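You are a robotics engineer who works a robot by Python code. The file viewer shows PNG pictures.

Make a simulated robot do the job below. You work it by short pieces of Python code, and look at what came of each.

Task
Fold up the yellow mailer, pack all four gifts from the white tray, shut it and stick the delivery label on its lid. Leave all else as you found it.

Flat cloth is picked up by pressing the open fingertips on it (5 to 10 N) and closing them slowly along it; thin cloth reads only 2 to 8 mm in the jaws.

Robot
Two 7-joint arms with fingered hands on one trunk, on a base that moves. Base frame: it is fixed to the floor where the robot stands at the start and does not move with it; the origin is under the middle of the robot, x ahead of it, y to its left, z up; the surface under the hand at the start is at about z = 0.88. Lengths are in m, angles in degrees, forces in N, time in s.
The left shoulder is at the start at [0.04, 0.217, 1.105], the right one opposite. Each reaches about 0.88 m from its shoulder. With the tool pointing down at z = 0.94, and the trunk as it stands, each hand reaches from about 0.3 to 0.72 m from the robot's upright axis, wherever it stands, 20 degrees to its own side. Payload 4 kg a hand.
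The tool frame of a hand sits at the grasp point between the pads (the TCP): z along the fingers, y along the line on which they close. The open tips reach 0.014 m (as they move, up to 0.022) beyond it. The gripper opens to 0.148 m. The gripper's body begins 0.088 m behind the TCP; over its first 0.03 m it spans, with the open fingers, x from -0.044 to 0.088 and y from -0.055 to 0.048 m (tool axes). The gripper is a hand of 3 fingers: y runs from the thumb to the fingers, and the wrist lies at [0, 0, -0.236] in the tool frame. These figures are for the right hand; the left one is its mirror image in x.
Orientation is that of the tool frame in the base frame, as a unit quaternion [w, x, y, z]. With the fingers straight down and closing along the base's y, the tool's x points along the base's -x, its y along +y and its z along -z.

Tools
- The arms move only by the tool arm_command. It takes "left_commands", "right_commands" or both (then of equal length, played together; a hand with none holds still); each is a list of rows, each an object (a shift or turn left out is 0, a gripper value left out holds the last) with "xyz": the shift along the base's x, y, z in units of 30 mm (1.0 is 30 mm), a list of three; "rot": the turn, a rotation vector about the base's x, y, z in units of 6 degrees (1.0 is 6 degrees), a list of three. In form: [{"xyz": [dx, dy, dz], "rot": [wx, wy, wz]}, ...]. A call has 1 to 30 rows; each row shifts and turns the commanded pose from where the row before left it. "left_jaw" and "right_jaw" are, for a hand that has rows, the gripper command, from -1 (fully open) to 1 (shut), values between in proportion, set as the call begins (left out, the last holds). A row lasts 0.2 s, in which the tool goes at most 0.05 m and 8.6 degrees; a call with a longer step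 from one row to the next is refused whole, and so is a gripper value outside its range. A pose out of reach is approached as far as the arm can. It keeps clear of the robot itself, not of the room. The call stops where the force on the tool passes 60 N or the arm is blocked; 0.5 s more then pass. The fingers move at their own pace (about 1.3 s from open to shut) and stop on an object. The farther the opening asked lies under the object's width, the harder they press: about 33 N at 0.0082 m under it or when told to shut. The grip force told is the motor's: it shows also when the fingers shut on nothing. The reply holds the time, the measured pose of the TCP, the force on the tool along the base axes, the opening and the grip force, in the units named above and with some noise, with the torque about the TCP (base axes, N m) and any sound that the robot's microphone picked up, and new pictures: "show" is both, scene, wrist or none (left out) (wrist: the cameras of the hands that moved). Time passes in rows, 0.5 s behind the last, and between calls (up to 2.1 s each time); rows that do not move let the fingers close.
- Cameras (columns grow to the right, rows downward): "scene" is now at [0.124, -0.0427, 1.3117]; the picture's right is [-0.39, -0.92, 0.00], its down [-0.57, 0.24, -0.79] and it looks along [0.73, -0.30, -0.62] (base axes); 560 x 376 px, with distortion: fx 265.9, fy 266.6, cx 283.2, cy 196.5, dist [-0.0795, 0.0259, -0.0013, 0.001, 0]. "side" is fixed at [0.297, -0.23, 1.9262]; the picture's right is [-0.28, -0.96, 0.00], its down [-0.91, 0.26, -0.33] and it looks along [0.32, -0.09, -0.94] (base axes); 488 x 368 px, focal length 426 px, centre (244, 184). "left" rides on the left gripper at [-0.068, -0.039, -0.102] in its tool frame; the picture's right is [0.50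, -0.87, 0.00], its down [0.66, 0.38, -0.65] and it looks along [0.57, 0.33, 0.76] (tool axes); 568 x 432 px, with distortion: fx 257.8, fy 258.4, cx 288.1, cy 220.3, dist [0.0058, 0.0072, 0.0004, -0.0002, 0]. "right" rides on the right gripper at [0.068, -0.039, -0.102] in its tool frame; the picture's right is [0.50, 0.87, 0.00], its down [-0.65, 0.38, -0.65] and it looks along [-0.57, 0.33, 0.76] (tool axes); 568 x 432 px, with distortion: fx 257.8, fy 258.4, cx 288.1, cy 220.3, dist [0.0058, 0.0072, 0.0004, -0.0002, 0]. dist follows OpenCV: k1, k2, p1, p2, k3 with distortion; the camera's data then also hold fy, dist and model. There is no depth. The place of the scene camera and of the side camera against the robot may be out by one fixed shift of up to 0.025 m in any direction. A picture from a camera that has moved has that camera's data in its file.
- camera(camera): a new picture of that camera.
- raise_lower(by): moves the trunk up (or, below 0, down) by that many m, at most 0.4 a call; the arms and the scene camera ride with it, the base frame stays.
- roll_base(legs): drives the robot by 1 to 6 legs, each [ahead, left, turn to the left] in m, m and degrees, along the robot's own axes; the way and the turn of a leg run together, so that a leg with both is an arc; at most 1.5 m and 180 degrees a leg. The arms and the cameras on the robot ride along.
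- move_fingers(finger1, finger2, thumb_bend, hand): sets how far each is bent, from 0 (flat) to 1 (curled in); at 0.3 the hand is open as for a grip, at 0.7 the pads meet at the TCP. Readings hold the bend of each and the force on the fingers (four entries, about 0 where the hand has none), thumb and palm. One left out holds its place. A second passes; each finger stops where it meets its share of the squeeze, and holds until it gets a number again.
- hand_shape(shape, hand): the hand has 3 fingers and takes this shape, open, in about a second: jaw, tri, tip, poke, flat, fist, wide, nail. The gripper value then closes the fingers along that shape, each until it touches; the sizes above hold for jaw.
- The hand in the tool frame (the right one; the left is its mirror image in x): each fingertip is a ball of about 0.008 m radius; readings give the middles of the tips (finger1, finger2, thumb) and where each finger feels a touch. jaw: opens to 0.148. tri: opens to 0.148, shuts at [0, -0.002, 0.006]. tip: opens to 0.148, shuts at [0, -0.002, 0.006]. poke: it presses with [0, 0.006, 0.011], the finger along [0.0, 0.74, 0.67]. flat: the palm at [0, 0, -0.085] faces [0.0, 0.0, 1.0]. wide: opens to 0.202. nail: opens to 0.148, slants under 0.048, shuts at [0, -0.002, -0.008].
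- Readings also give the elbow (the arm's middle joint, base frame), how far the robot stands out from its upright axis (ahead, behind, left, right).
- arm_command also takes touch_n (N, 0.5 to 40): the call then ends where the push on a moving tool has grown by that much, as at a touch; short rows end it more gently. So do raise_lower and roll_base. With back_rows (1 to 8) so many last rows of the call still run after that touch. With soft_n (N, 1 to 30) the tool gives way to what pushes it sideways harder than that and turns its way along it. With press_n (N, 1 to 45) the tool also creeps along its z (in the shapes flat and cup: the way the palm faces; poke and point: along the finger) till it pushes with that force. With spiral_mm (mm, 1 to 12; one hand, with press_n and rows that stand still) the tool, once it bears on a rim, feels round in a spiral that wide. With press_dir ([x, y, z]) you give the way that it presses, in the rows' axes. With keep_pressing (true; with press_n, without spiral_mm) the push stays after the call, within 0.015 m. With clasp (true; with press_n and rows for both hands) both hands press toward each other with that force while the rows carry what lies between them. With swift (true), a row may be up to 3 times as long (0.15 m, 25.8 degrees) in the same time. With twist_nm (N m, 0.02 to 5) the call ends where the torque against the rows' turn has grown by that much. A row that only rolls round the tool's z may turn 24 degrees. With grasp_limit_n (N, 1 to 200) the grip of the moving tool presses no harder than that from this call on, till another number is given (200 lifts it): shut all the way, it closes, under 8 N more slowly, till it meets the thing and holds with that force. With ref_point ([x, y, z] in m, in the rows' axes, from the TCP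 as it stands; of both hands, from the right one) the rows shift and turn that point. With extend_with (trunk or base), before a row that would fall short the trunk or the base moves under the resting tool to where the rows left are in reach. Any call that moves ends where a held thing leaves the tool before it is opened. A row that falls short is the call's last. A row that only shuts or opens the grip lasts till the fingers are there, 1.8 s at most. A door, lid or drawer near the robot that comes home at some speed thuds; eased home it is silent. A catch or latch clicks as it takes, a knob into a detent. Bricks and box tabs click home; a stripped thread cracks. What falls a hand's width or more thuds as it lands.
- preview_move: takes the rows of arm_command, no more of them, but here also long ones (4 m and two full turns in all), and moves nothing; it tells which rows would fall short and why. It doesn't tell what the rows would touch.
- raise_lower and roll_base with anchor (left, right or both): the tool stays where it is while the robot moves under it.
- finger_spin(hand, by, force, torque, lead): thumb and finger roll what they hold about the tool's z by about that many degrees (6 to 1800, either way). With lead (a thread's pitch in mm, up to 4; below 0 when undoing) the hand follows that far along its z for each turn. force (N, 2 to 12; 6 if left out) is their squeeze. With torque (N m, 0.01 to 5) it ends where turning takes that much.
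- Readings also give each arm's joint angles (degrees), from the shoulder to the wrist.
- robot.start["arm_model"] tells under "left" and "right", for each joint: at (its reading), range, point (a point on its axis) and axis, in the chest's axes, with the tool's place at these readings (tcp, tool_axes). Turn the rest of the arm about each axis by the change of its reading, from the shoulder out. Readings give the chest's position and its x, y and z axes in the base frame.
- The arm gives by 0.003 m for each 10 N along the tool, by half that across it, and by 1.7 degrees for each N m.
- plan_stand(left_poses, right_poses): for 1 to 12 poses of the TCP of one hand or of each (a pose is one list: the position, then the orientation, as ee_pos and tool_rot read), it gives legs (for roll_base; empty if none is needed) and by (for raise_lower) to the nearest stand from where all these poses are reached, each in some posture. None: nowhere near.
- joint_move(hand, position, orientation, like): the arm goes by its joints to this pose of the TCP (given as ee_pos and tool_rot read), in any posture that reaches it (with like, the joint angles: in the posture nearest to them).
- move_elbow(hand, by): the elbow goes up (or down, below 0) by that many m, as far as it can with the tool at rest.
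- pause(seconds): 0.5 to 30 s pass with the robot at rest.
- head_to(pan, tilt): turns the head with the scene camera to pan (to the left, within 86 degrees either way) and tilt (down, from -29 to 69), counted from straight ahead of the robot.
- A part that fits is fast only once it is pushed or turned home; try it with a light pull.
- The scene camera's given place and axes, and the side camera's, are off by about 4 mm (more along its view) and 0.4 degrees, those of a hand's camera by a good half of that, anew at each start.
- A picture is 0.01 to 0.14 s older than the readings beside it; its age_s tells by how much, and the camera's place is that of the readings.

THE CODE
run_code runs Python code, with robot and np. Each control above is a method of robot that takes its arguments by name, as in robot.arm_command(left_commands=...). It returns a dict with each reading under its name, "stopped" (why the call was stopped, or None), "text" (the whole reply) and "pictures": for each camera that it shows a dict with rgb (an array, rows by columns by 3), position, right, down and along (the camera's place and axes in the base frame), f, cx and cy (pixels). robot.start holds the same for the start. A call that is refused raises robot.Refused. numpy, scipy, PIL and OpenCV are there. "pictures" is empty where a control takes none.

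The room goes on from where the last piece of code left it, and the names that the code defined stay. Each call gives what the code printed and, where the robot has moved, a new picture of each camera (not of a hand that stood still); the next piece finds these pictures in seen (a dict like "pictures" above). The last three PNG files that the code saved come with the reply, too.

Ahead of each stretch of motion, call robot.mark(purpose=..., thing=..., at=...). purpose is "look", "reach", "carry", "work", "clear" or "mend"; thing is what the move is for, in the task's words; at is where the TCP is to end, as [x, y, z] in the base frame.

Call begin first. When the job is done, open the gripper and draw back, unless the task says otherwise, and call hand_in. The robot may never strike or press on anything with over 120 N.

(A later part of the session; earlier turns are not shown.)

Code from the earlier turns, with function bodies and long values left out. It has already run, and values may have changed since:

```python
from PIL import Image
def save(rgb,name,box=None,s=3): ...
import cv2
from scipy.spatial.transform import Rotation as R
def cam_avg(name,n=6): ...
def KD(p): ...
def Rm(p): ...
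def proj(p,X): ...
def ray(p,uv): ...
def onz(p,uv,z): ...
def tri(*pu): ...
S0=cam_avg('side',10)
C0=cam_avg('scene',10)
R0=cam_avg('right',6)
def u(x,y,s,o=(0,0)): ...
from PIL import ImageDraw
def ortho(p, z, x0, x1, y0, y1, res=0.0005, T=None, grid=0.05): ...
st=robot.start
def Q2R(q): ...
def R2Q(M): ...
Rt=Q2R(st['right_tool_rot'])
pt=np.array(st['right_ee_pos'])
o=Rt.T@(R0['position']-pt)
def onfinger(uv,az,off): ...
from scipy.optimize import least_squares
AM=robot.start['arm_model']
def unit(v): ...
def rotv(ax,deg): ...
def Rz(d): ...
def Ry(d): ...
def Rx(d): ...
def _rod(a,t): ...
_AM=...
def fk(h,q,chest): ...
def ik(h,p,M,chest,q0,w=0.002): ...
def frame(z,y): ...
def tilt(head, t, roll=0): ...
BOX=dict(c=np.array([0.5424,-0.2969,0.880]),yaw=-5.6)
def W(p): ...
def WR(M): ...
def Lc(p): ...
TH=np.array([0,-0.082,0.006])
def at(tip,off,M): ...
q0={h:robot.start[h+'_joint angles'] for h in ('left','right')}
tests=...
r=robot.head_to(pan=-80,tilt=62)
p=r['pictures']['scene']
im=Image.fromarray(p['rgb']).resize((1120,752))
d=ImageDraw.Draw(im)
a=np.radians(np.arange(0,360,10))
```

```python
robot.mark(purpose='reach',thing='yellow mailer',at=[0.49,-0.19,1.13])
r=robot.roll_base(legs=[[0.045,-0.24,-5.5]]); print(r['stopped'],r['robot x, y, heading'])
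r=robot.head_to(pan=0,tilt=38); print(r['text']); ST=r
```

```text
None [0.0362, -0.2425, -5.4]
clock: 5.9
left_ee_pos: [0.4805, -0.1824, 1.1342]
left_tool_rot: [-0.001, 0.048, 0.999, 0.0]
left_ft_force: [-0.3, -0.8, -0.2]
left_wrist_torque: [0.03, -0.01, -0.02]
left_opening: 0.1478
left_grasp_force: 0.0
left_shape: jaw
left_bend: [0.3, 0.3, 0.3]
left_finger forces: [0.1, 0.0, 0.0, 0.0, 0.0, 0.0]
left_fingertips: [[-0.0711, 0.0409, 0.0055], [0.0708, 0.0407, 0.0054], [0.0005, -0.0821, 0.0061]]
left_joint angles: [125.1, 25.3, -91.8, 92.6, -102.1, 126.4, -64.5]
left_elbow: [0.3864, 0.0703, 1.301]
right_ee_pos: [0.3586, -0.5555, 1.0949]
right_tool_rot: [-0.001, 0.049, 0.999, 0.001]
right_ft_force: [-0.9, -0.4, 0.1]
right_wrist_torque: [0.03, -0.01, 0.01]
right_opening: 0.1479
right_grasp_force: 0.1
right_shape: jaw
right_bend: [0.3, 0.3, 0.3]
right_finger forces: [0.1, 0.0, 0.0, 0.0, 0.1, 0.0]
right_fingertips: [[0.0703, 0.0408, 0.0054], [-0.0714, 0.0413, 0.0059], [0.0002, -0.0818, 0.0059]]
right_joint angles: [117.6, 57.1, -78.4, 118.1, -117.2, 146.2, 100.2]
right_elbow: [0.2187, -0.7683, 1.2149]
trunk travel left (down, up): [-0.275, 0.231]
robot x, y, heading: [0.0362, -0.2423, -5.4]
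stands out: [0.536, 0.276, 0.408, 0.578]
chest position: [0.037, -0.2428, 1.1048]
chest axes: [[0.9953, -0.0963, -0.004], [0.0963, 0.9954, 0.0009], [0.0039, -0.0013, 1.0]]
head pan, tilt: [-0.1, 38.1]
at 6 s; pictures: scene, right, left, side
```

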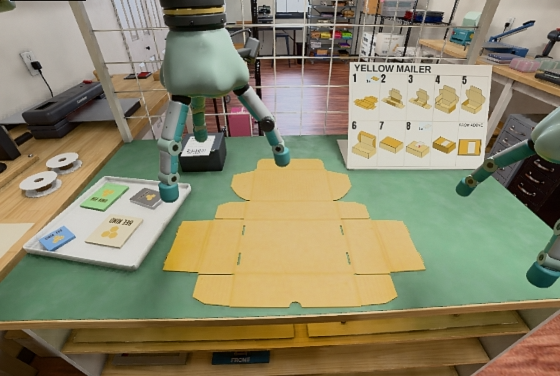

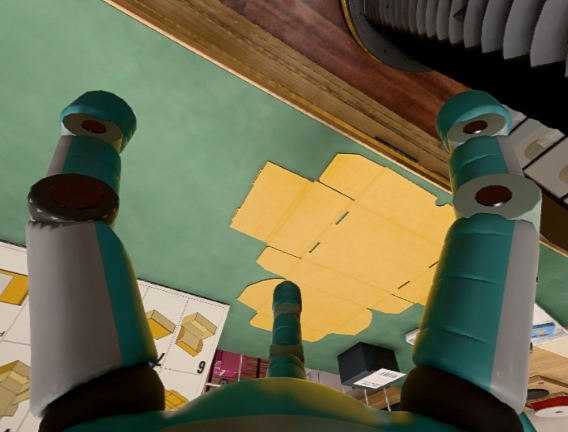

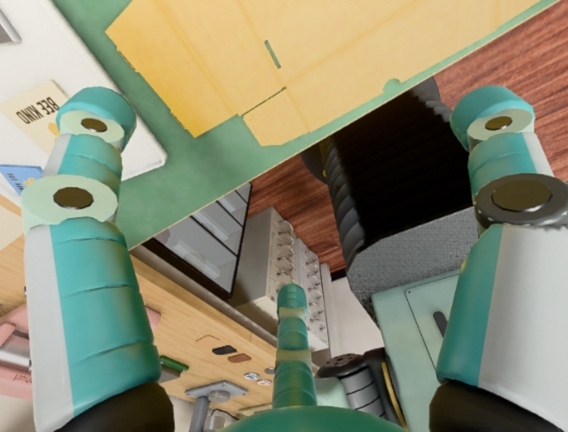

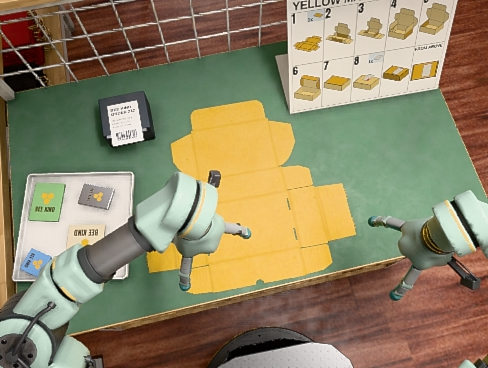

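```python
S1=cam_avg('side',6); C1=cam_avg('scene',6); R1=cam_avg('right',4); L1=cam_avg('left',4)
names=['fw','ear','inn','innx1','innx0','tuckx','tuckw','dust','dA','dB','dC','earc','bwx']
d0=dict(fw=0.1420,ear=0.183,inn=0.256,innx1=0.069,innx0=0.072,tuckx=0.349,tuckw=0.100,dust=0.163,dA=0.278,dB=0.260,dC=0.204,earc=0.124,bwx=0.138)
def segs(d):
    o=[]
    for s in (1,-1):
        L=[((-d['fw'],0.016),(-d['fw'],0.108),(-1,0)),((-0.120,d['ear']),(-0.082,d['ear']),(0,1)),((0.082,d['ear']),(0.120,d['ear']),(0,1)),
           ((-d['innx0'],0.192),(-d['innx1'],0.252),(-1,0)),((d['innx0'],0.192),(d['innx1'],0.252),(1,0)),
           ((-0.02,d['inn']),(0.02,d['inn']),(0,1)),((0.056,d['inn']),(0.066,d['inn']),(0,1)),((-0.056,d['inn']),(-0.066,d['inn']),(0,1)),
           ((d['tuckx'],0.0),(d['tuckx'],0.08),(1,0)),((0.293,d['tuckw']),(0.328,d['tuckw']),(0,1)),
           ((0.208,d['dust']),(0.256,d['dust']),(0,1)),((d['dA']-0.002,0.111),(d['dB']+0.001,0.160),(0.95,0.3))]
        for a,b,n in L:
            N=max(2,int(np.hypot(a[0]-b[0],a[1]-b[1])/0.004)) if 0 else 8
            for t in np.linspace(0,1,N): o.append([a[0]+t*(b[0]-a[0]),s*(a[1]+t*(b[1]-a[1])),n[0],s*n[1]])
    return np.array(o)
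def corr(p,c):
    # c: 3 shift (camera axes), 3 rot (camera axes)
    q=dict(p); M=Rm(p); q['position']=p['position']+c[:3]@M; M2=R.from_rotvec(c[3:6]).as_matrix().T@M
    q['right'],q['down'],q['along']=M2; return q
def samp(im,uv): 
    uv=np.asarray(uv,np.float32).reshape(-1,1,2); return cv2.remap(np.asarray(im,np.float32),uv[...,0],uv[...,1],cv2.INTER_LINEAR,borderValue=0).reshape(len(uv),-1)
views=[('side',S0),('side',S1),('scene',C0),('scene',C1),('right',R0),('right',R1),('left',L1),('scene',dict(p,rgb=p['rgb'].astype(float)))]
cams=['side','scene','right','left']
def unpack(x):
    pose=x[:4]; sh=x[4:7]; cc={k:x[7+6*i:13+6*i] for i,k in enumerate(cams)}; d=dict(zip(names,x[31:])); return pose,sh,cc,d
def fixc(k,p,sh,cc):
    q=corr(p,cc[k])
    if k in('side','scene'): q['position']=q['position']+sh
    return q
def wpt(pose,xy): return np.c_[xy@Rz(pose[3])[:2,:2].T+pose[:2],np.full(len(xy),pose[2])]
x=np.r_[0.5424,-0.2969,0.882,-5.6, 0.009,0.014,-0.010,np.zeros(24),[d0[n] for n in names]]; xp=x.copy()
for it,rngm in enumerate([0.012,0.008,0.005,0.004,0.004]):
    pose,sh,cc,d=unpack(x); sg=segs(d); obs=[]
    for vi,(k,pp) in enumerate(views):
        q=fixc(k,pp,sh,cc); ts=np.linspace(-1,1,41); ob=[]
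        for i,s_ in enumerate(sg):
            a=proj(q,wpt(pose,np.array([s_[:2],s_[:2]+0.001*s_[2:]]))); pix=np.linalg.norm(a[1]-a[0])
            rr=max(rngm,0.0025/max(pix,0.05))
            uv=proj(q,wpt(pose,s_[:2]+np.outer(ts*rr,s_[2:]))); c=samp(pp['rgb'],uv)
            a_,b_=c[:3].mean(0),c[-3:].mean(0)
            if not(a_[0]>170 and a_[0]-a_[2]>55 and b_[1]>b_[0]+8 and b_[1]>b_[2]+5 and b_[0]>50 and b_[0]<175): continue
            v=(c[:,0]-b_[0])/(a_[0]-b_[0]); j=np.argmax(v<0.5)
            if j==0: continue
            f=(v[j-1]-0.5)/(v[j-1]-v[j]); ob.append((i,*(uv[j-1]+f*(uv[j]-uv[j-1]))))
        obs.append(np.array(ob))
    def res(x):
        pose,sh,cc,d=unpack(x); sg=segs(d); o=[]
        for (k,pp),ob in zip(views,obs):
            if len(ob)==0: continue
            q=fixc(k,pp,sh,cc); s_=sg[ob[:,0].astype(int)]; a=proj(q,wpt(pose,s_[:,:2])); b=proj(q,wpt(pose,s_[:,:2]+0.001*np.c_[-s_[:,3],s_[:,2]]))
            t=(b-a); t/=np.linalg.norm(t,axis=1,keepdims=True); e=ob[:,1:]-a; o.append((e[:,0]*t[:,1]-e[:,1]*t[:,0])/0.8)
        pr=[sh/0.015]
        for k in cams:
            s=1 if k in('side','scene') else 0.55
            pr.append(cc[k]/np.array([0.003*s,0.003*s,0.005*s]+[np.radians(0.3)*s]*3))
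        pr.append((x[31:]-xp[31:])/0.003)
        return np.concatenate(o+pr)
    s=least_squares(res,x,loss='soft_l1',x_scale='jac'); x=s.x
    print(it,[len(o) for o in obs],np.std(s.fun))
pose,SH,CC,d=unpack(x); print(pose,SH); print({k:np.r_[v[:3]*1000,np.degrees(v[3:])].round(2).tolist() for k,v in CC.items()}); print({k:round(v,4) for k,v in d.items()})
def fx(k,p): return fixc(k,p,SH,CC)
T=(pose[0],pose[1],np.radians(pose[3]))
ims=[ortho(fx(k,pp),pose[2],-0.17,0.37,-0.28,0.28,0.0007,T,0.02) for k,pp in [('side',S0),('scene',C1),('right',R1),('left',L1)]]
w,h=ims[0].size; big=Image.new('RGB',(2*w,2*h))
for i,im in enumerate(ims): big.paste(im,((i%2)*w,(i//2)*h))
big.save('a.png')
save(C1['rgb'].clip(0,255),'b.png',(340,58,500,172),10)
```

```text
0 [183, 146, 160, 180, 116, 119, 47, 43] 0.29386450170601136
1 [183, 150, 167, 185, 126, 128, 46, 82] 0.2642527081800565
2 [183, 152, 168, 185, 142, 129, 47, 84] 0.25173370056080063
3 [183, 152, 168, 185, 148, 129, 47, 85] 0.2558375580299084
4 [183, 152, 168, 185, 145, 129, 47, 85] 0.2550251002702061
[ 0.5444 -0.2982  0.886  -5.8303] [0.0136 0.0088 0.0015]
{'side': [-0.32, 3.57, 10.36, -0.1, -0.12, 0.12], 'scene': [-2.93, 3.36, -0.99, -0.41, -0.01, 0.2], 'right': [-0.25, 2.54, -0.76, 0.03, -0.29, -0.02], 'left': [-0.52, -1.94, 0.96, 0.03, -0.04, 0.05]}
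{'fw': np.float64(0.1415), 'ear': np.float64(0.1815), 'inn': np.float64(0.2555), 'innx1': np.float64(0.0683), 'innx0': np.float64(0.0711), 'tuckx': np.float64(0.3471), 'tuckw': np.float64(0.0998), 'dust': np.float64(0.1629), 'dA': np.float64(0.279), 'dB': np.float64(0.2585), 'dC': np.float64(0.204), 'earc': np.float64(0.124), 'bwx': np.float64(0.138)}
at 6 s; pictures: a.png, b.png
```

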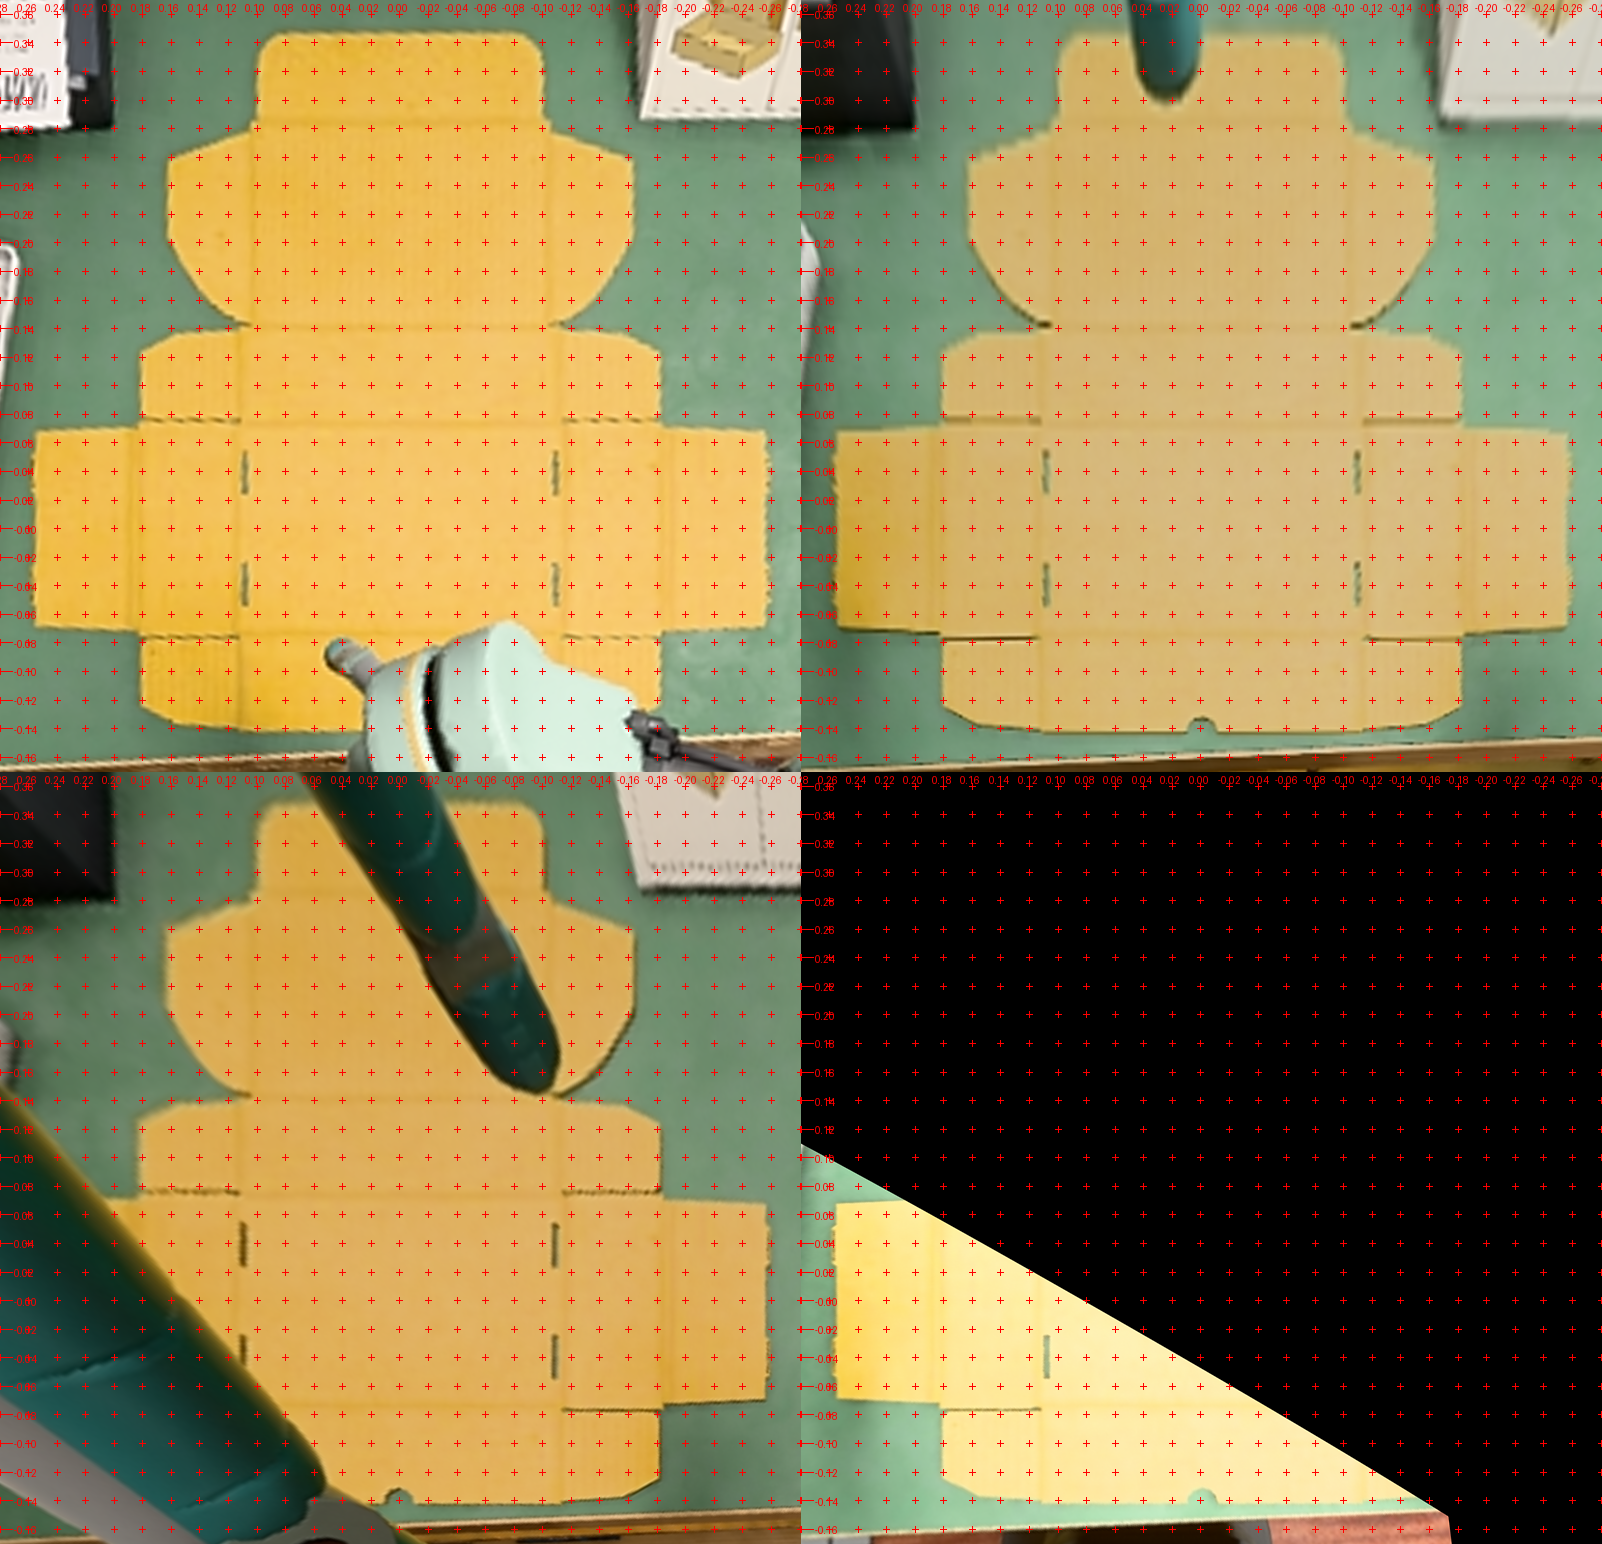

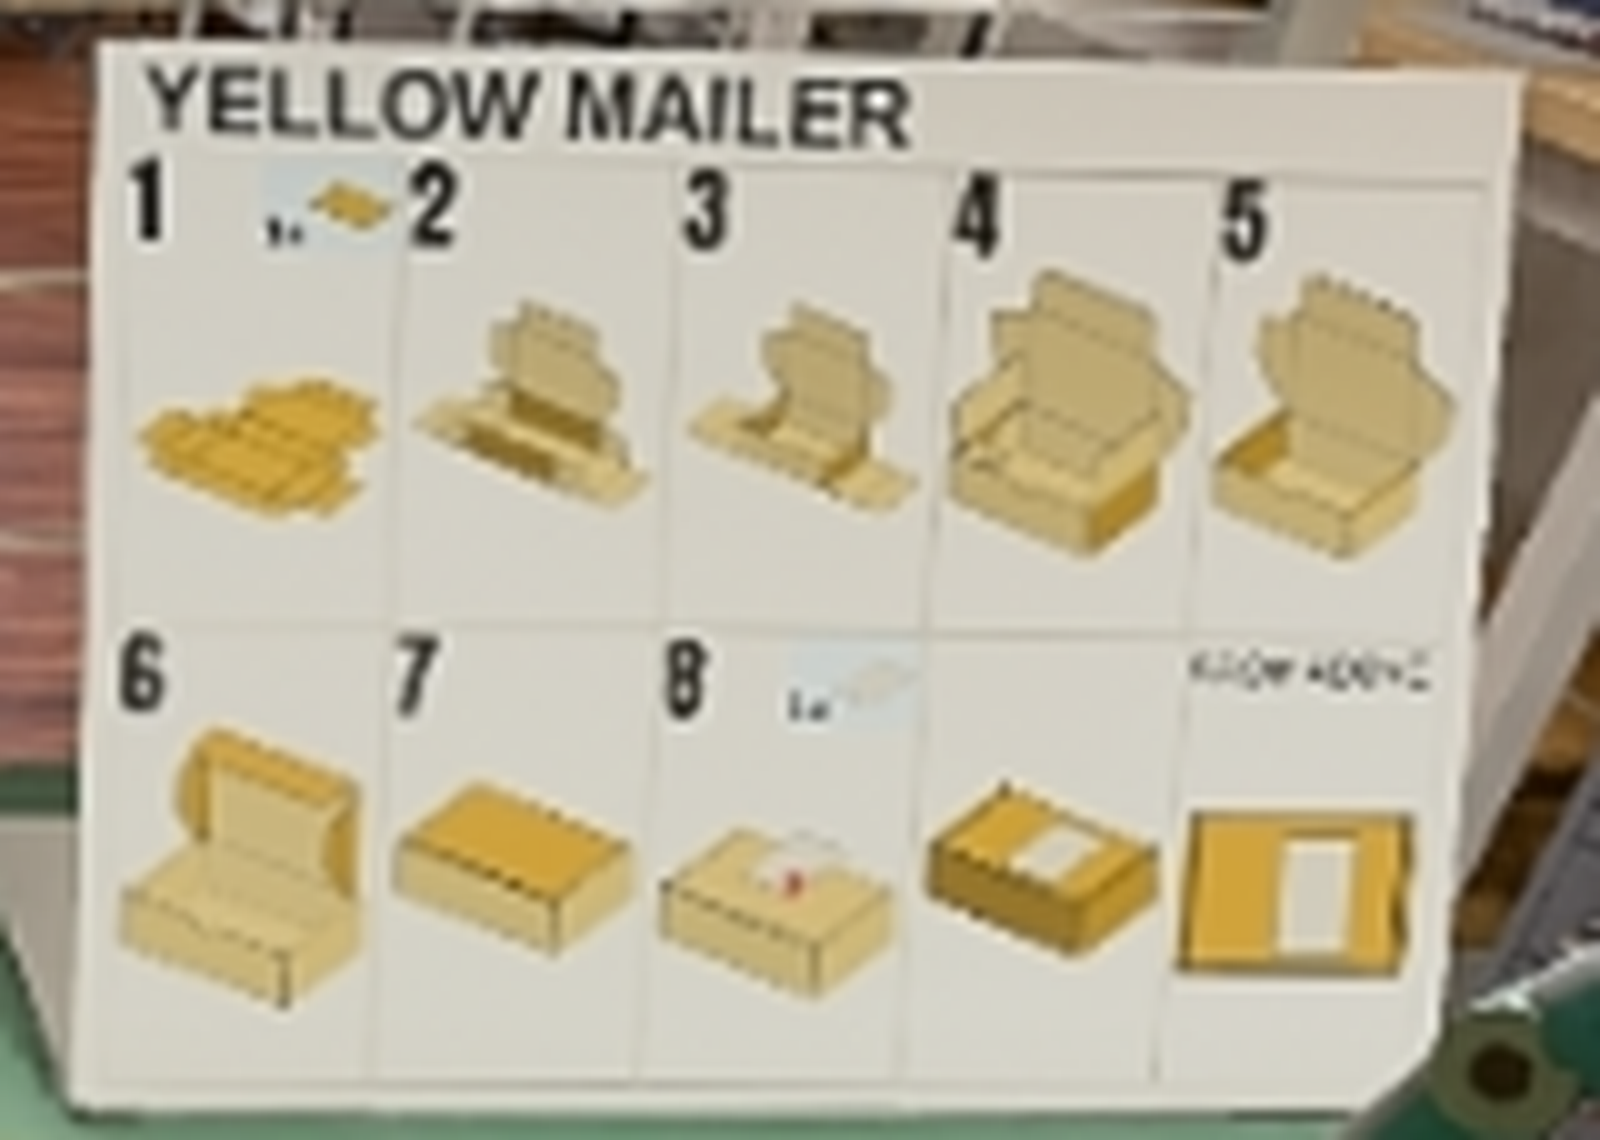

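```python
BOX=dict(c=np.array([0.5444,-0.2982,0.8843]),yaw=-5.83)
CMD={}
def meas(h,r=None):
    r=r or ST; return np.array(r[h+'_ee_pos']),Q2R(r[h+'_tool_rot'])
def sync(*hs):
    for h in hs or ('left','right'): CMD[h]=meas(h)
sync()
def interp(a,b,t):
    rv=R.from_matrix(b[1]@a[1].T).as_rotvec(); return a[0]+t*(b[0]-a[0]),R.from_rotvec(rv*t).as_matrix()@a[1]
def sample(h,wps,v=0.04,w=8.0,n=None,ease=True):
    # poses along polyline of waypoints (world), evenly in 'row time'
    P=[CMD[h]]+[(np.asarray(p,float),M) for p,M in wps]
    c=[max(np.linalg.norm(b[0]-a[0])/v,np.degrees(R.from_matrix(b[1]@a[1].T).magnitude())/w,1e-6) for a,b in zip(P,P[1:])]
    S=np.r_[0,np.cumsum(c)]
    if n is None: n=max(1,int(np.ceil(S[-1]-1e-6)))+(1 if ease and S[-1]>2 else 0)
    wt=np.ones(n)
    if ease and n>3: wt[0]=wt[-1]=0.5
    ts=np.cumsum(wt)/wt.sum()*S[-1]; out=[]
    for t in ts:
        i=min(np.searchsorted(S,t-1e-9)-1,len(c)-1); i=max(i,0); out.append(interp(P[i],P[i+1],(t-S[i])/c[i]))
    return out
def torows(h,poses):
    a=CMD[h]; o=[]
    for b in poses:
        o.append(dict(xyz=((b[0]-a[0])/0.03).tolist(),rot=(np.degrees(R.from_matrix(b[1]@a[1].T).as_rotvec())/6).tolist())); a=b
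    return o
def jawv(op): return float(np.clip(1-2*op/0.148,-1,1))
def brief(r,hs=('left','right')):
    print('t',r.get('clock'),'stopped:',r['stopped'])
    for h in hs:
        p,M=meas(h,r); print(' ',h,'L',Lc(p).round(4),'err',((p-CMD[h][0])*1000).round(1),'%.1fdeg'%np.degrees(R.from_matrix(M@CMD[h][1].T).magnitude()),'F',r[h+'_ft_force'],'ff',r[h+'_finger forces'],'op',r[h+'_opening'],'q',np.round(r[h+'_joint angles']).astype(int).tolist())
    std=('ee_pos','tool_rot','ft_force','wrist_torque','opening','grasp_force','shape','bend','finger forces','fingertips','joint angles','elbow')
    for line in r['text'].split('\n'):
        k=line.split(':')[0]
        if k in('clock','trunk travel left (down, up)','robot x, y, heading','stands out','chest position','chest axes','head pan, tilt') or any(k==h+'_'+s for h in('left','right') for s in std): continue
        print('  >',line)
def plan(left=None,right=None,v=0.04,w=8.0,ease=True,hold=0,raw=False):
    d={h:x for h,x in (('left',left),('right',right)) if x is not None}
    if raw: ps={h:list(x) for h,x in d.items()}; n=max(len(x) for x in ps.values()); ps={h:x+[x[-1]]*(n-len(x)) for h,x in ps.items()}
    else:
        n=max(len(sample(h,x,v,w,ease=ease)) for h,x in d.items()); ps={h:sample(h,x,v,w,n,ease) for h,x in d.items()}
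    return {h:x+[x[-1]]*hold for h,x in ps.items()}
def pv(left=None,right=None,**k):
    ps=plan(left,right,**k); n=len(next(iter(ps.values())))
    if n>30: idx=np.linspace(0,n-1,30).round().astype(int); ps={h:[x[i] for i in idx] for h,x in ps.items()}
    t=robot.preview_move(**{h+'_commands':torows(h,x) for h,x in ps.items()})['text']; print('preview',n,'rows:',t); return t
def go(left=None,right=None,v=0.04,w=8.0,ease=True,hold=0,raw=False,quiet=False,**kw):
    global ST
    ps=plan(left,right,v,w,ease,hold,raw); n=len(next(iter(ps.values())))
    for i in range(0,n,30):
        part={h:x[i:i+30] for h,x in ps.items()}
        r=robot.arm_command(**{h+'_commands':torows(h,x) for h,x in part.items()},**kw); ST=r
        for h,x in part.items(): CMD[h]=x[-1]
        if not quiet or r['stopped']: brief(r)
        if r['stopped']: sync(*part.keys()); break
    return r
def LP(p,M,off=(0,0,0)):
    Mw=WR(M); return (at(W(p),off,Mw),Mw)
def mark(purpose,thing,p): robot.mark(purpose=purpose,thing=thing,at=[round(float(a),4) for a in p])
def tips(h,r=None):
    r=r or ST; p,M=meas(h,r); return np.array(r[h+'_fingertips'])@M.T+p
def lean(head,t,yaz):
    # upright hand with tool y at azimuth yaz, then tipped so that z points toward heading 'head' by t
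    return rotv([np.sin(np.radians(head)),-np.cos(np.radians(head)),0],t)@tilt(yaz,0)
HL1=lean(-40,40,200)
lw=[LP([-0.02,0.03,0.034],HL1)]
rw=[LP([0.16,-0.17,0.07],tilt(75,18))]
mid=LP([-0.04,0.07,0.17],lean(-40,20,145))
pv([mid]+lw,rw)
```

```text
preview 16 rows: every row is in reach
left fingertips at the last pose, as now bent (base frame): [[0.487, -0.225, 0.861], [0.502, -0.342, 0.94], [0.603, -0.243, 0.94]]
right fingertips at the last pose, as now bent (base frame): [[0.632, -0.419, 0.962], [0.765, -0.469, 0.962], [0.657, -0.554, 0.924]]
at 6 s; pictures: scene, side
```

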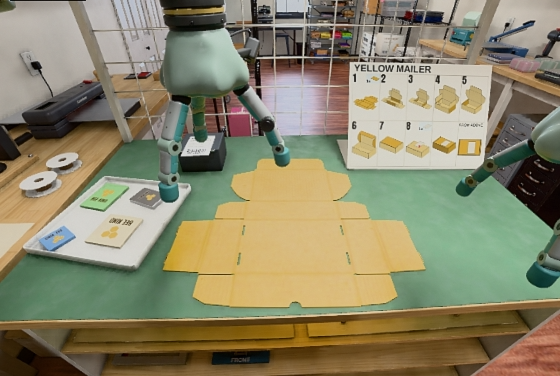

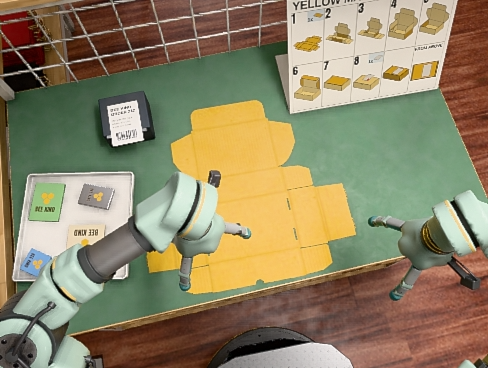

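```python
mark('reach','yellow mailer',lw[-1][0])
r=robot.hand_shape(shape='nail',hand='right'); print(r['right_fingertips'])
r=go([mid]+lw,rw,left_jaw=1.0,right_jaw=jawv(0.04))
print(r['left_fingertips'],r['right_fingertips'],r['right_bend'])
mark('reach','yellow mailer (hold the base down)',W([-0.02,0.03,0.019]))
r=go(left=[LP([-0.02,0.03,0.008],HL1)],v=0.003,ease=False,touch_n=5)
print(Lc(tips('left')))
```

```text
[[0.0703, 0.0408, 0.0054], [-0.0714, 0.0413, 0.0059], [0.0002, -0.0818, 0.0059]]
t 11.4 stopped: None
  left L [-0.0195  0.0295  0.0341] err [ 0.4 -0.6  0.1] 0.4deg F [0.1, 0.9, 1.0] ff [0.0, 0.1, 0.1, 0.1, 0.0, 0.1] op 0.0233 q [75, 32, -72, 127, -154, 95, 81]
  right L [ 0.1577 -0.1696  0.0708] err [-2.2  0.7  0.8] 0.3deg F [-0.8, 0.3, -0.5] ff [0.1, 0.0, 0.0, 0.1, 0.1, 0.0] op 0.0388 q [92, 23, -75, 48, -122, 111, 95]
  > left joints allow a turn about the tool's z of: [340.0, -100.0]
  > right joints allow a turn about the tool's z of: [80.0, -270.0]
[[-0.0177, 0.0107, 0.0055], [0.0164, 0.0091, 0.0051], [0.0002, -0.021, 0.0064]] [[0.0239, 0.014, -0.0074], [-0.0239, 0.0141, -0.0082], [-0.0005, -0.0285, -0.0081]] [0.64, 0.64, 0.52]
t 13.9 stopped: stopped in row 9 (left hand): the force on the tool changed by as much as was asked; the commanded pose now lies on the row's line, as far along as the tool got
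  left L [-0.0181  0.0307  0.0153] err [1.9 0.5 7.3] 0.4deg F [0.2, 0.6, 2.3] ff [1.7, 0.0, 0.1, 0.0, 0.0, 0.0] op 0.0001 q [72, 33, -72, 127, -156, 94, 81]
  right L [ 0.1577 -0.1695  0.0707] err [-2.2  0.8  0.7] 0.3deg F [-0.8, 0.8, 0.4] ff [0.0, 0.0, 0.0, 0.1, 0.1, 0.0] op 0.0388 q [92, 23, -75, 48, -122, 111, 95]
  > left_touch: [[-0.0253, 0.0137, -0.0022], -, -]
  > left joints allow a turn about the tool's z of: [340.0, -100.0]
  > stopped in row 9 (left hand): the force on the tool changed by as much as was asked; the commanded pose now lies on the row's line, as far along as the tool got
[[-0.0189  0.0315  0.0076]
 [-0.016   0.0237  0.0122]
 [-0.0118  0.0315  0.0133]]
at 14 s; pictures: scene, right, left, side
```

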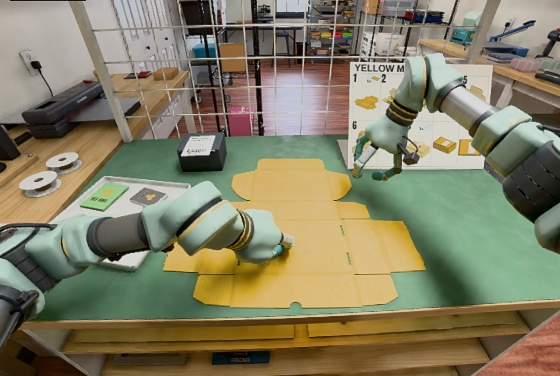

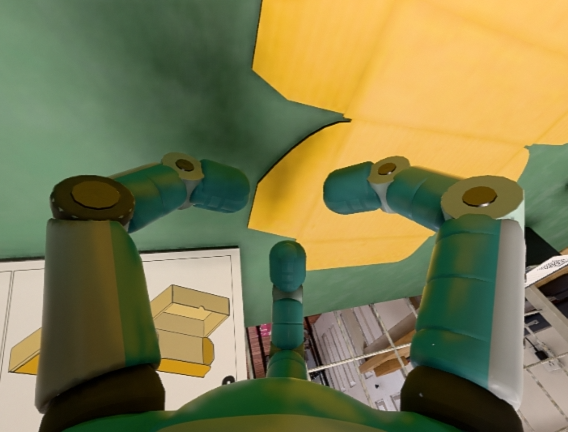

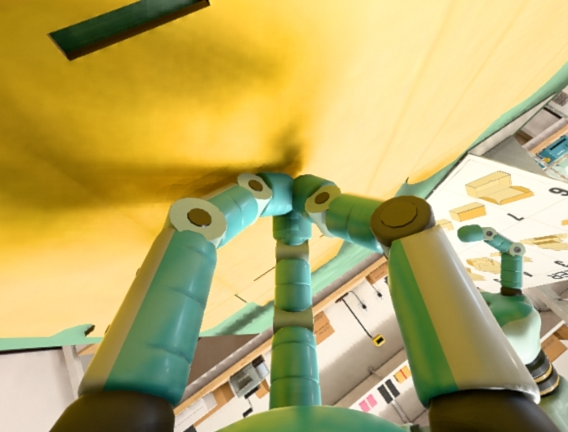

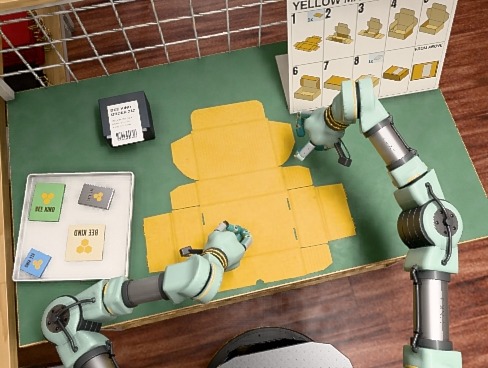

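```python
p,M=meas('left'); print('touch',Lc(M@np.array(ST['left_touch'][0])+p) if not isinstance(ST['left_touch'],str) else ST['left_touch'])
print(ST['left_fingertips'],ST['left_bend'],ST['left_grasp_force'])
Rn=cam_avg('right',6); Ln=cam_avg('left',4)
save(Rn['rgb'].clip(0,255),'a.png',(40,130,330,330),5)
save(Ln['rgb'].clip(0,255),'b.png',(150,140,450,330),5)
def fplane(pic,h,uv,az,off):
    p,M=meas(h); o=M.T@(pic['position']-p); d=M.T@ray(pic,uv)[0]; az=np.radians(az); e=np.array([np.cos(az),np.sin(az),0]); n=np.array([-e[1],e[0],0])
    if n@o<0:n=-n
    X=o+(off-n@o)/(n@d)*d; return np.array([X@e,X[2]])
Rn2=fx('right',Rn)
for nm,uv,az in [('thDIP',(181,164),-90),('thPIP',(92,195),-90),('f1DIP',(388,168),30),('f1PIP',(479,195),30)]:
    print(nm,fplane(Rn2,'right',uv,az,0.008),fplane(Rn,'right',uv,az,0.008))
print(proj(Rn2,tips('right')),proj(Rn,tips('right')))
```

```text
touch [-0.0357  0.0464 -0.0014]
[[-0.0051, 0.0028, 0.0052], [0.0044, 0.0021, 0.0063], [-0.0006, -0.0051, 0.0043]] [0.71, 0.71, 0.71] 32.5
thDIP [ 0.0495 -0.0204] [ 0.0497 -0.016 ]
thPIP [ 0.0631 -0.0491] [ 0.0638 -0.0454]
f1DIP [ 0.0458 -0.0209] [ 0.0473 -0.0175]
f1PIP [ 0.0613 -0.0487] [ 0.063  -0.0457]
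[[343.7596 185.4062]
 [290.1174 250.7454]
 [232.715  186.6177]] [[342.1696 190.843 ]
 [288.3542 255.4625]
 [230.3667 192.0521]]
at 14 s; pictures: a.png, b.png
```

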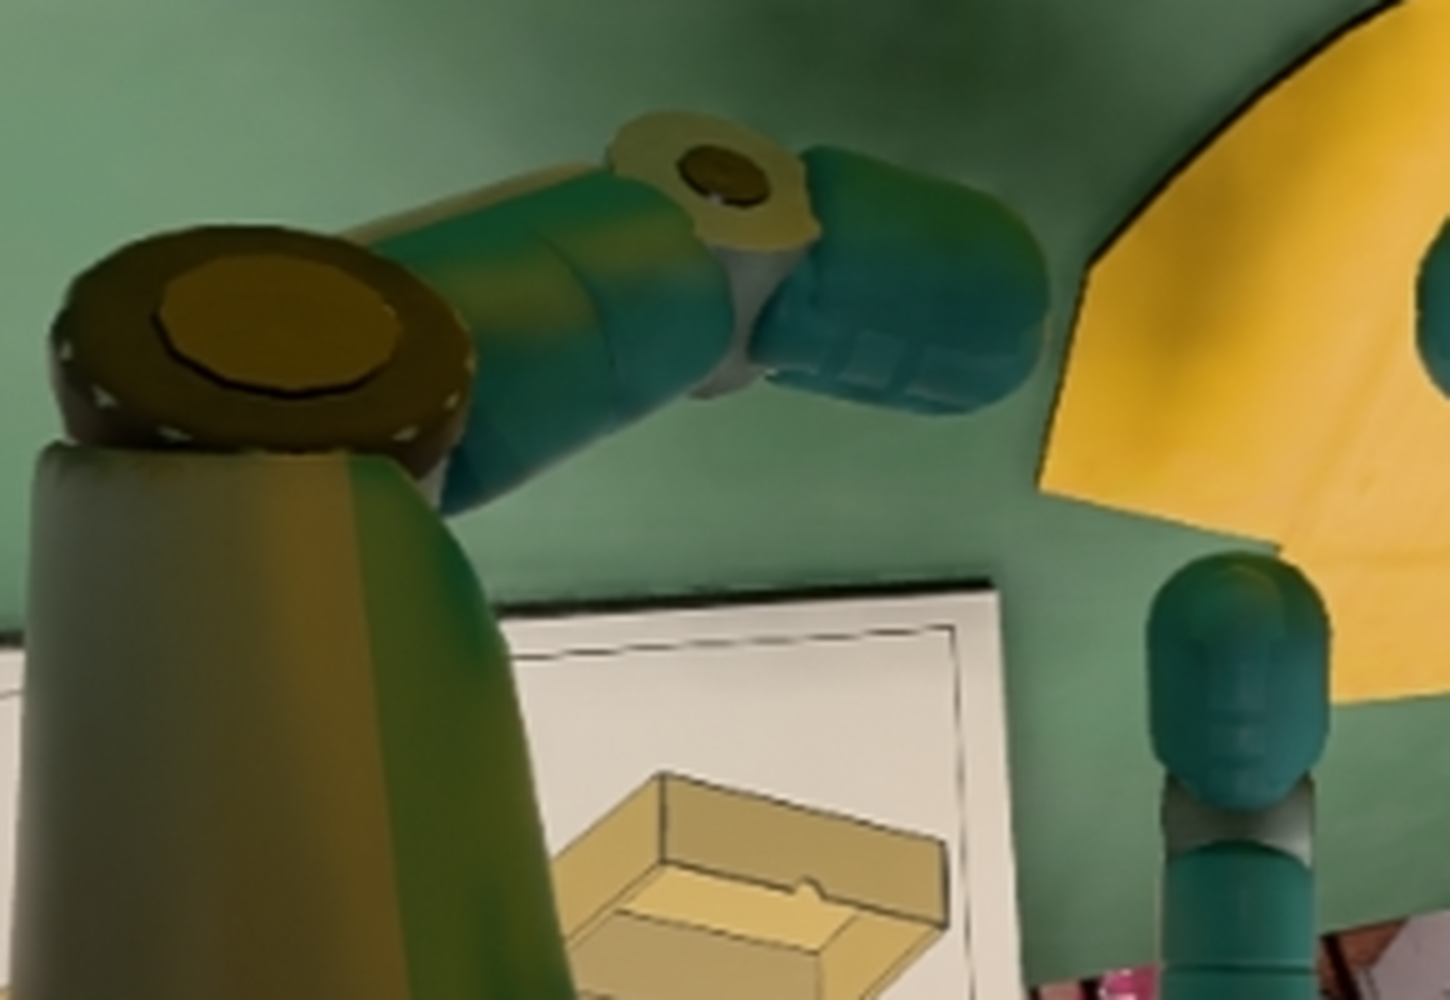

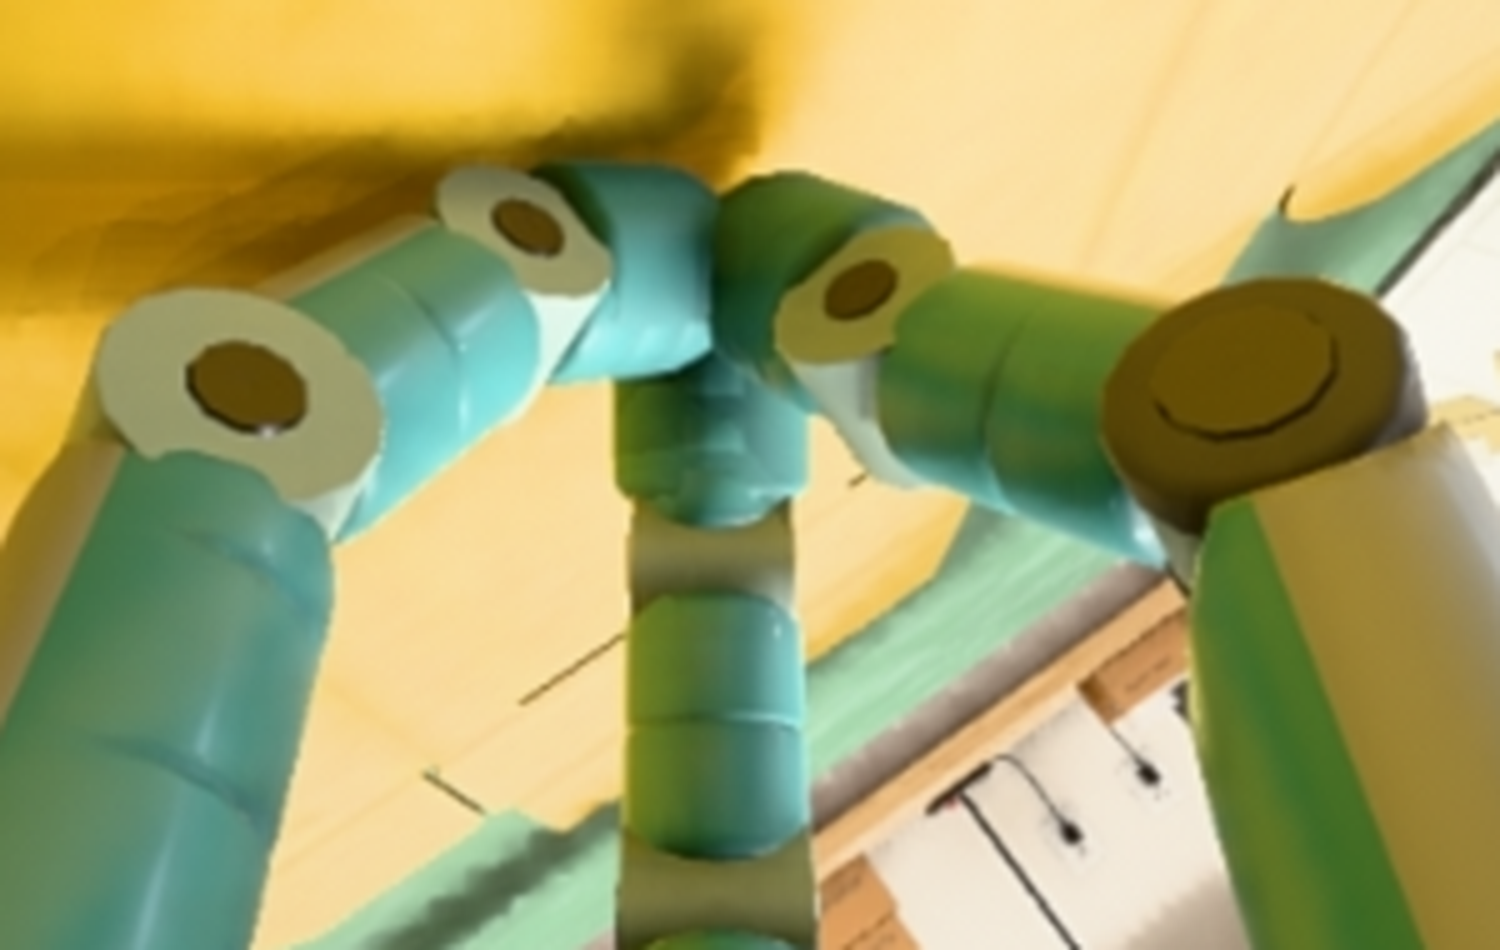

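```python
views=views[:8]+[('right',Rn)]
def edgeobs(q,pose,sg,rngm):
    ts=np.linspace(-1,1,41); ob=[]
    for i,s_ in enumerate(sg):
        a=proj(q,wpt(pose,np.array([s_[:2],s_[:2]+0.001*s_[2:]]))); pix=np.linalg.norm(a[1]-a[0])
        if a[0,0]<0: continue
        rr=max(rngm,0.0025/max(pix,0.05))
        uv=proj(q,wpt(pose,s_[:2]+np.outer(ts*rr,s_[2:]))); c=samp(q['rgb'],uv)
        a_,b_=c[:3].mean(0),c[-3:].mean(0)
        if not(a_[0]>170 and a_[0]-a_[2]>55 and b_[1]>b_[0]+8 and b_[1]>b_[2]+5 and b_[0]>50 and b_[0]<175): continue
        v=(c[:,0]-b_[0])/(a_[0]-b_[0]); j=np.argmax(v<0.5)
        if j==0: continue
        f=(v[j-1]-0.5)/(v[j-1]-v[j]); ob.append((i,*(uv[j-1]+f*(uv[j]-uv[j-1]))))
    return np.array(ob)
def edgeres(q,pose,sg,ob):
    if len(ob)==0: return np.zeros(0)
    s_=sg[ob[:,0].astype(int)]; a=proj(q,wpt(pose,s_[:,:2])); b=proj(q,wpt(pose,s_[:,:2]+0.001*np.c_[-s_[:,3],s_[:,2]]))
    t=(b-a); t/=np.linalg.norm(t,axis=1,keepdims=True); e=ob[:,1:]-a; return (e[:,0]*t[:,1]-e[:,1]*t[:,0])
for it in range(3):
    pose,sh,cc,d=unpack(x); sg=segs(d); obs=[edgeobs(fixc(k,pp,sh,cc),pose,sg,0.005) for k,pp in views]
    def res(x):
        pose,sh,cc,d=unpack(x); sg=segs(d)
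        o=[edgeres(fixc(k,pp,sh,cc),pose,sg,ob)/1.5 for (k,pp),ob in zip(views,obs)]
        pr=[sh/0.015,[(pose[2]-0.8829)/0.00005]]
        for k in cams:
            s=1 if k in('side','scene') else 0.5
            pr.append(cc[k]/np.array([0.003*s,0.003*s,0.005*s]+[np.radians(0.3)*s]*3))
        pr.append((x[31:]-xp[31:])/0.003)
        return np.concatenate(o+pr)
    s=least_squares(res,x,x_scale='jac'); x=s.x
pose,SH,CC,d=unpack(x); print(np.std(s.fun),pose,SH); print({k:np.r_[v[:3]*1000,np.degrees(v[3:])].round(2).tolist() for k,v in CC.items()}); print({k:round(float(v),4) for k,v in d.items()})
print(proj(fx('right',Rn),tips('right')))
BOX=dict(c=np.array([pose[0],pose[1],0.8814]),yaw=pose[3]); DD=d
p,M=CMD['left']; dv=Rz(BOX['yaw'])@np.array([-0.045,0,0])
mark('work','yellow mailer (draw it nearer)',p+dv)
r=go(left=[(p+[0,0,-0.002],M),(p+[0,0,-0.0022]+dv*0.1,M),(p+[0,0,-0.0022]+dv*0.35,M),(p+[0,0,-0.0022]+dv*0.65,M),(p+[0,0,-0.0022]+dv*0.9,M),(p+[0,0,-0.0022]+dv,M)],raw=True)
```

```text
0.1614560966145211 [ 0.5433 -0.2972  0.8829 -5.7593] [ 0.0127  0.0109 -0.0057]
{'side': [-0.16, 1.5, 4.86, -0.12, -0.08, 0.04], 'scene': [-1.5, 0.6, -4.2, -0.36, -0.05, 0.14], 'right': [0.08, 0.0, 0.73, 0.02, -0.16, -0.04], 'left': [-0.12, -1.41, 2.34, 0.05, 0.01, 0.03]}
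{'fw': 0.1418, 'ear': 0.1817, 'inn': 0.2559, 'innx1': 0.0685, 'innx0': 0.0713, 'tuckx': 0.3477, 'tuckw': 0.1, 'dust': 0.1632, 'dA': 0.2793, 'dB': 0.2589, 'dC': 0.204, 'earc': 0.124, 'bwx': 0.138}
[[343.1306 190.752 ]
 [288.9266 255.7302]
 [230.6087 191.9304]]
t 15.5 stopped: None
  left L [-0.0608  0.029   0.0183] err [ 1.  -0.9  2.3] 0.3deg F [2.7, 0.4, 5.8] ff [5.5, 0.0, 0.0, 0.0, 0.0, 0.0] op 0.0001 q [72, 33, -74, 136, -161, 100, 86]
  right L [ 0.1586 -0.1708  0.0737] err [-2.3  0.6  0.8] 0.3deg F [-0.3, -0.3, -0.2] ff [0.1, 0.0, 0.0, 0.0, 0.0, 0.0] op 0.0388 q [92, 23, -75, 48, -122, 111, 95]
  > left_touch: [[-0.0252, 0.014, -0.0022], -, -]
  > left joints allow a turn about the tool's z of: [330.0, -90.0]
at 16 s; pictures: scene, left, side
```

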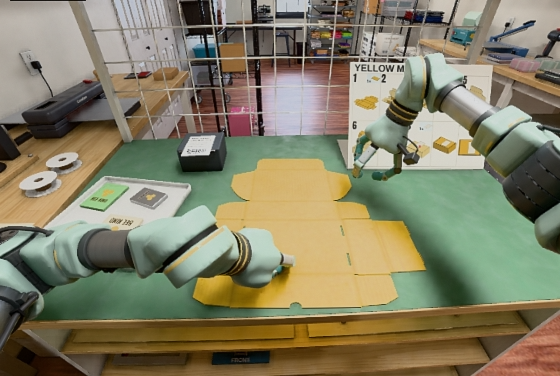

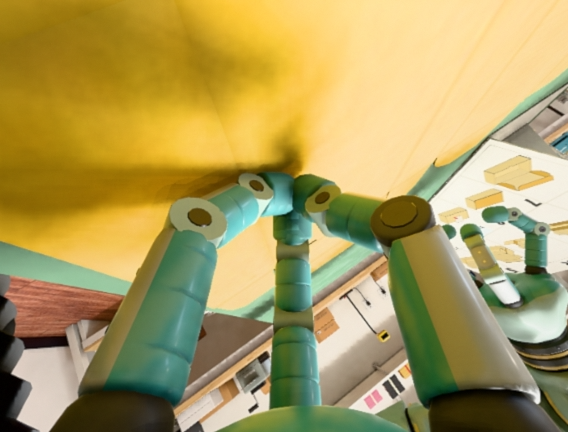

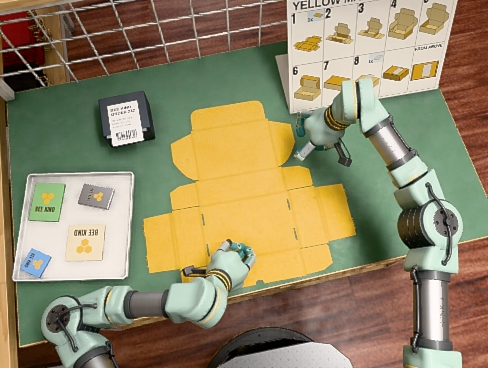

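```python
TN=np.array([0,-0.0285,-0.008])   # thumb ball in the nail shape at 0.04
for X,Yb,hd in [(0.215,-0.180,80),(0.215,-0.180,60),(0.183,-0.168,62)]:
    print(X,hd); pv(right=[LP([X,Yb,0.012],tilt(hd,9),TN),LP([X+0.012,Yb+0.03,0.012],tilt(hd,9),TN)])
ortho(fx('right',Rn),0.8829,0.10,0.30,-0.24,-0.04,0.0002,(*BOX['c'][:2],np.radians(BOX['yaw'])),0.01).save('a.png')
```

```text
0.215 80
preview 5 rows: right hand would fall short: row 2, 3, 4, 5 (row 2: the arm is stretched; short by 0.003 m and 0.0 degrees; no clear posture reaches the last pose from here; it does with the base 0.1 m ahead and 0.0 to the left; it does with the tool turned by [15.0, -26.0, -3.0] degrees about the base axes; with extend_with the robot looks for a place from which the rows are in reach)
right fingertips at the last pose, as now bent (base frame): [[0.741, -0.421, 0.901], [0.787, -0.434, 0.901], [0.753, -0.467, 0.894]]
0.215 60
preview 5 rows: right hand would fall short: row 3, 4, 5 (row 3: the arm is stretched; short by 0.032 m and 6.0 degrees; no clear posture reaches the last pose from here; it does with the base 0.1 m ahead and 0.0 to the left; it does with the tool turned by [5.0, -29.0, -3.0] degrees about the base axes; with extend_with the robot looks for a place from which the rows are in reach)
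right fingertips at the last pose, as now bent (base frame): [[0.758, -0.42, 0.901], [0.797, -0.448, 0.901], [0.753, -0.467, 0.894]]
0.183 62
preview 4 rows: right hand would fall short: row 3, 4 (row 3: the arm is stretched; short by 0.016 m and 2.0 degrees; no clear posture reaches the last pose from here; it does with the base 0.1 m ahead and 0.0 to the left; it does with the tool turned by [6.0, -29.0, -3.0] degrees about the base axes; with extend_with the robot looks for a place from which the rows are in reach)
right fingertips at the last pose, as now bent (base frame): [[0.725, -0.404, 0.901], [0.765, -0.431, 0.901], [0.722, -0.452, 0.894]]
at 16 s; pictures: scene, side, a.png
```

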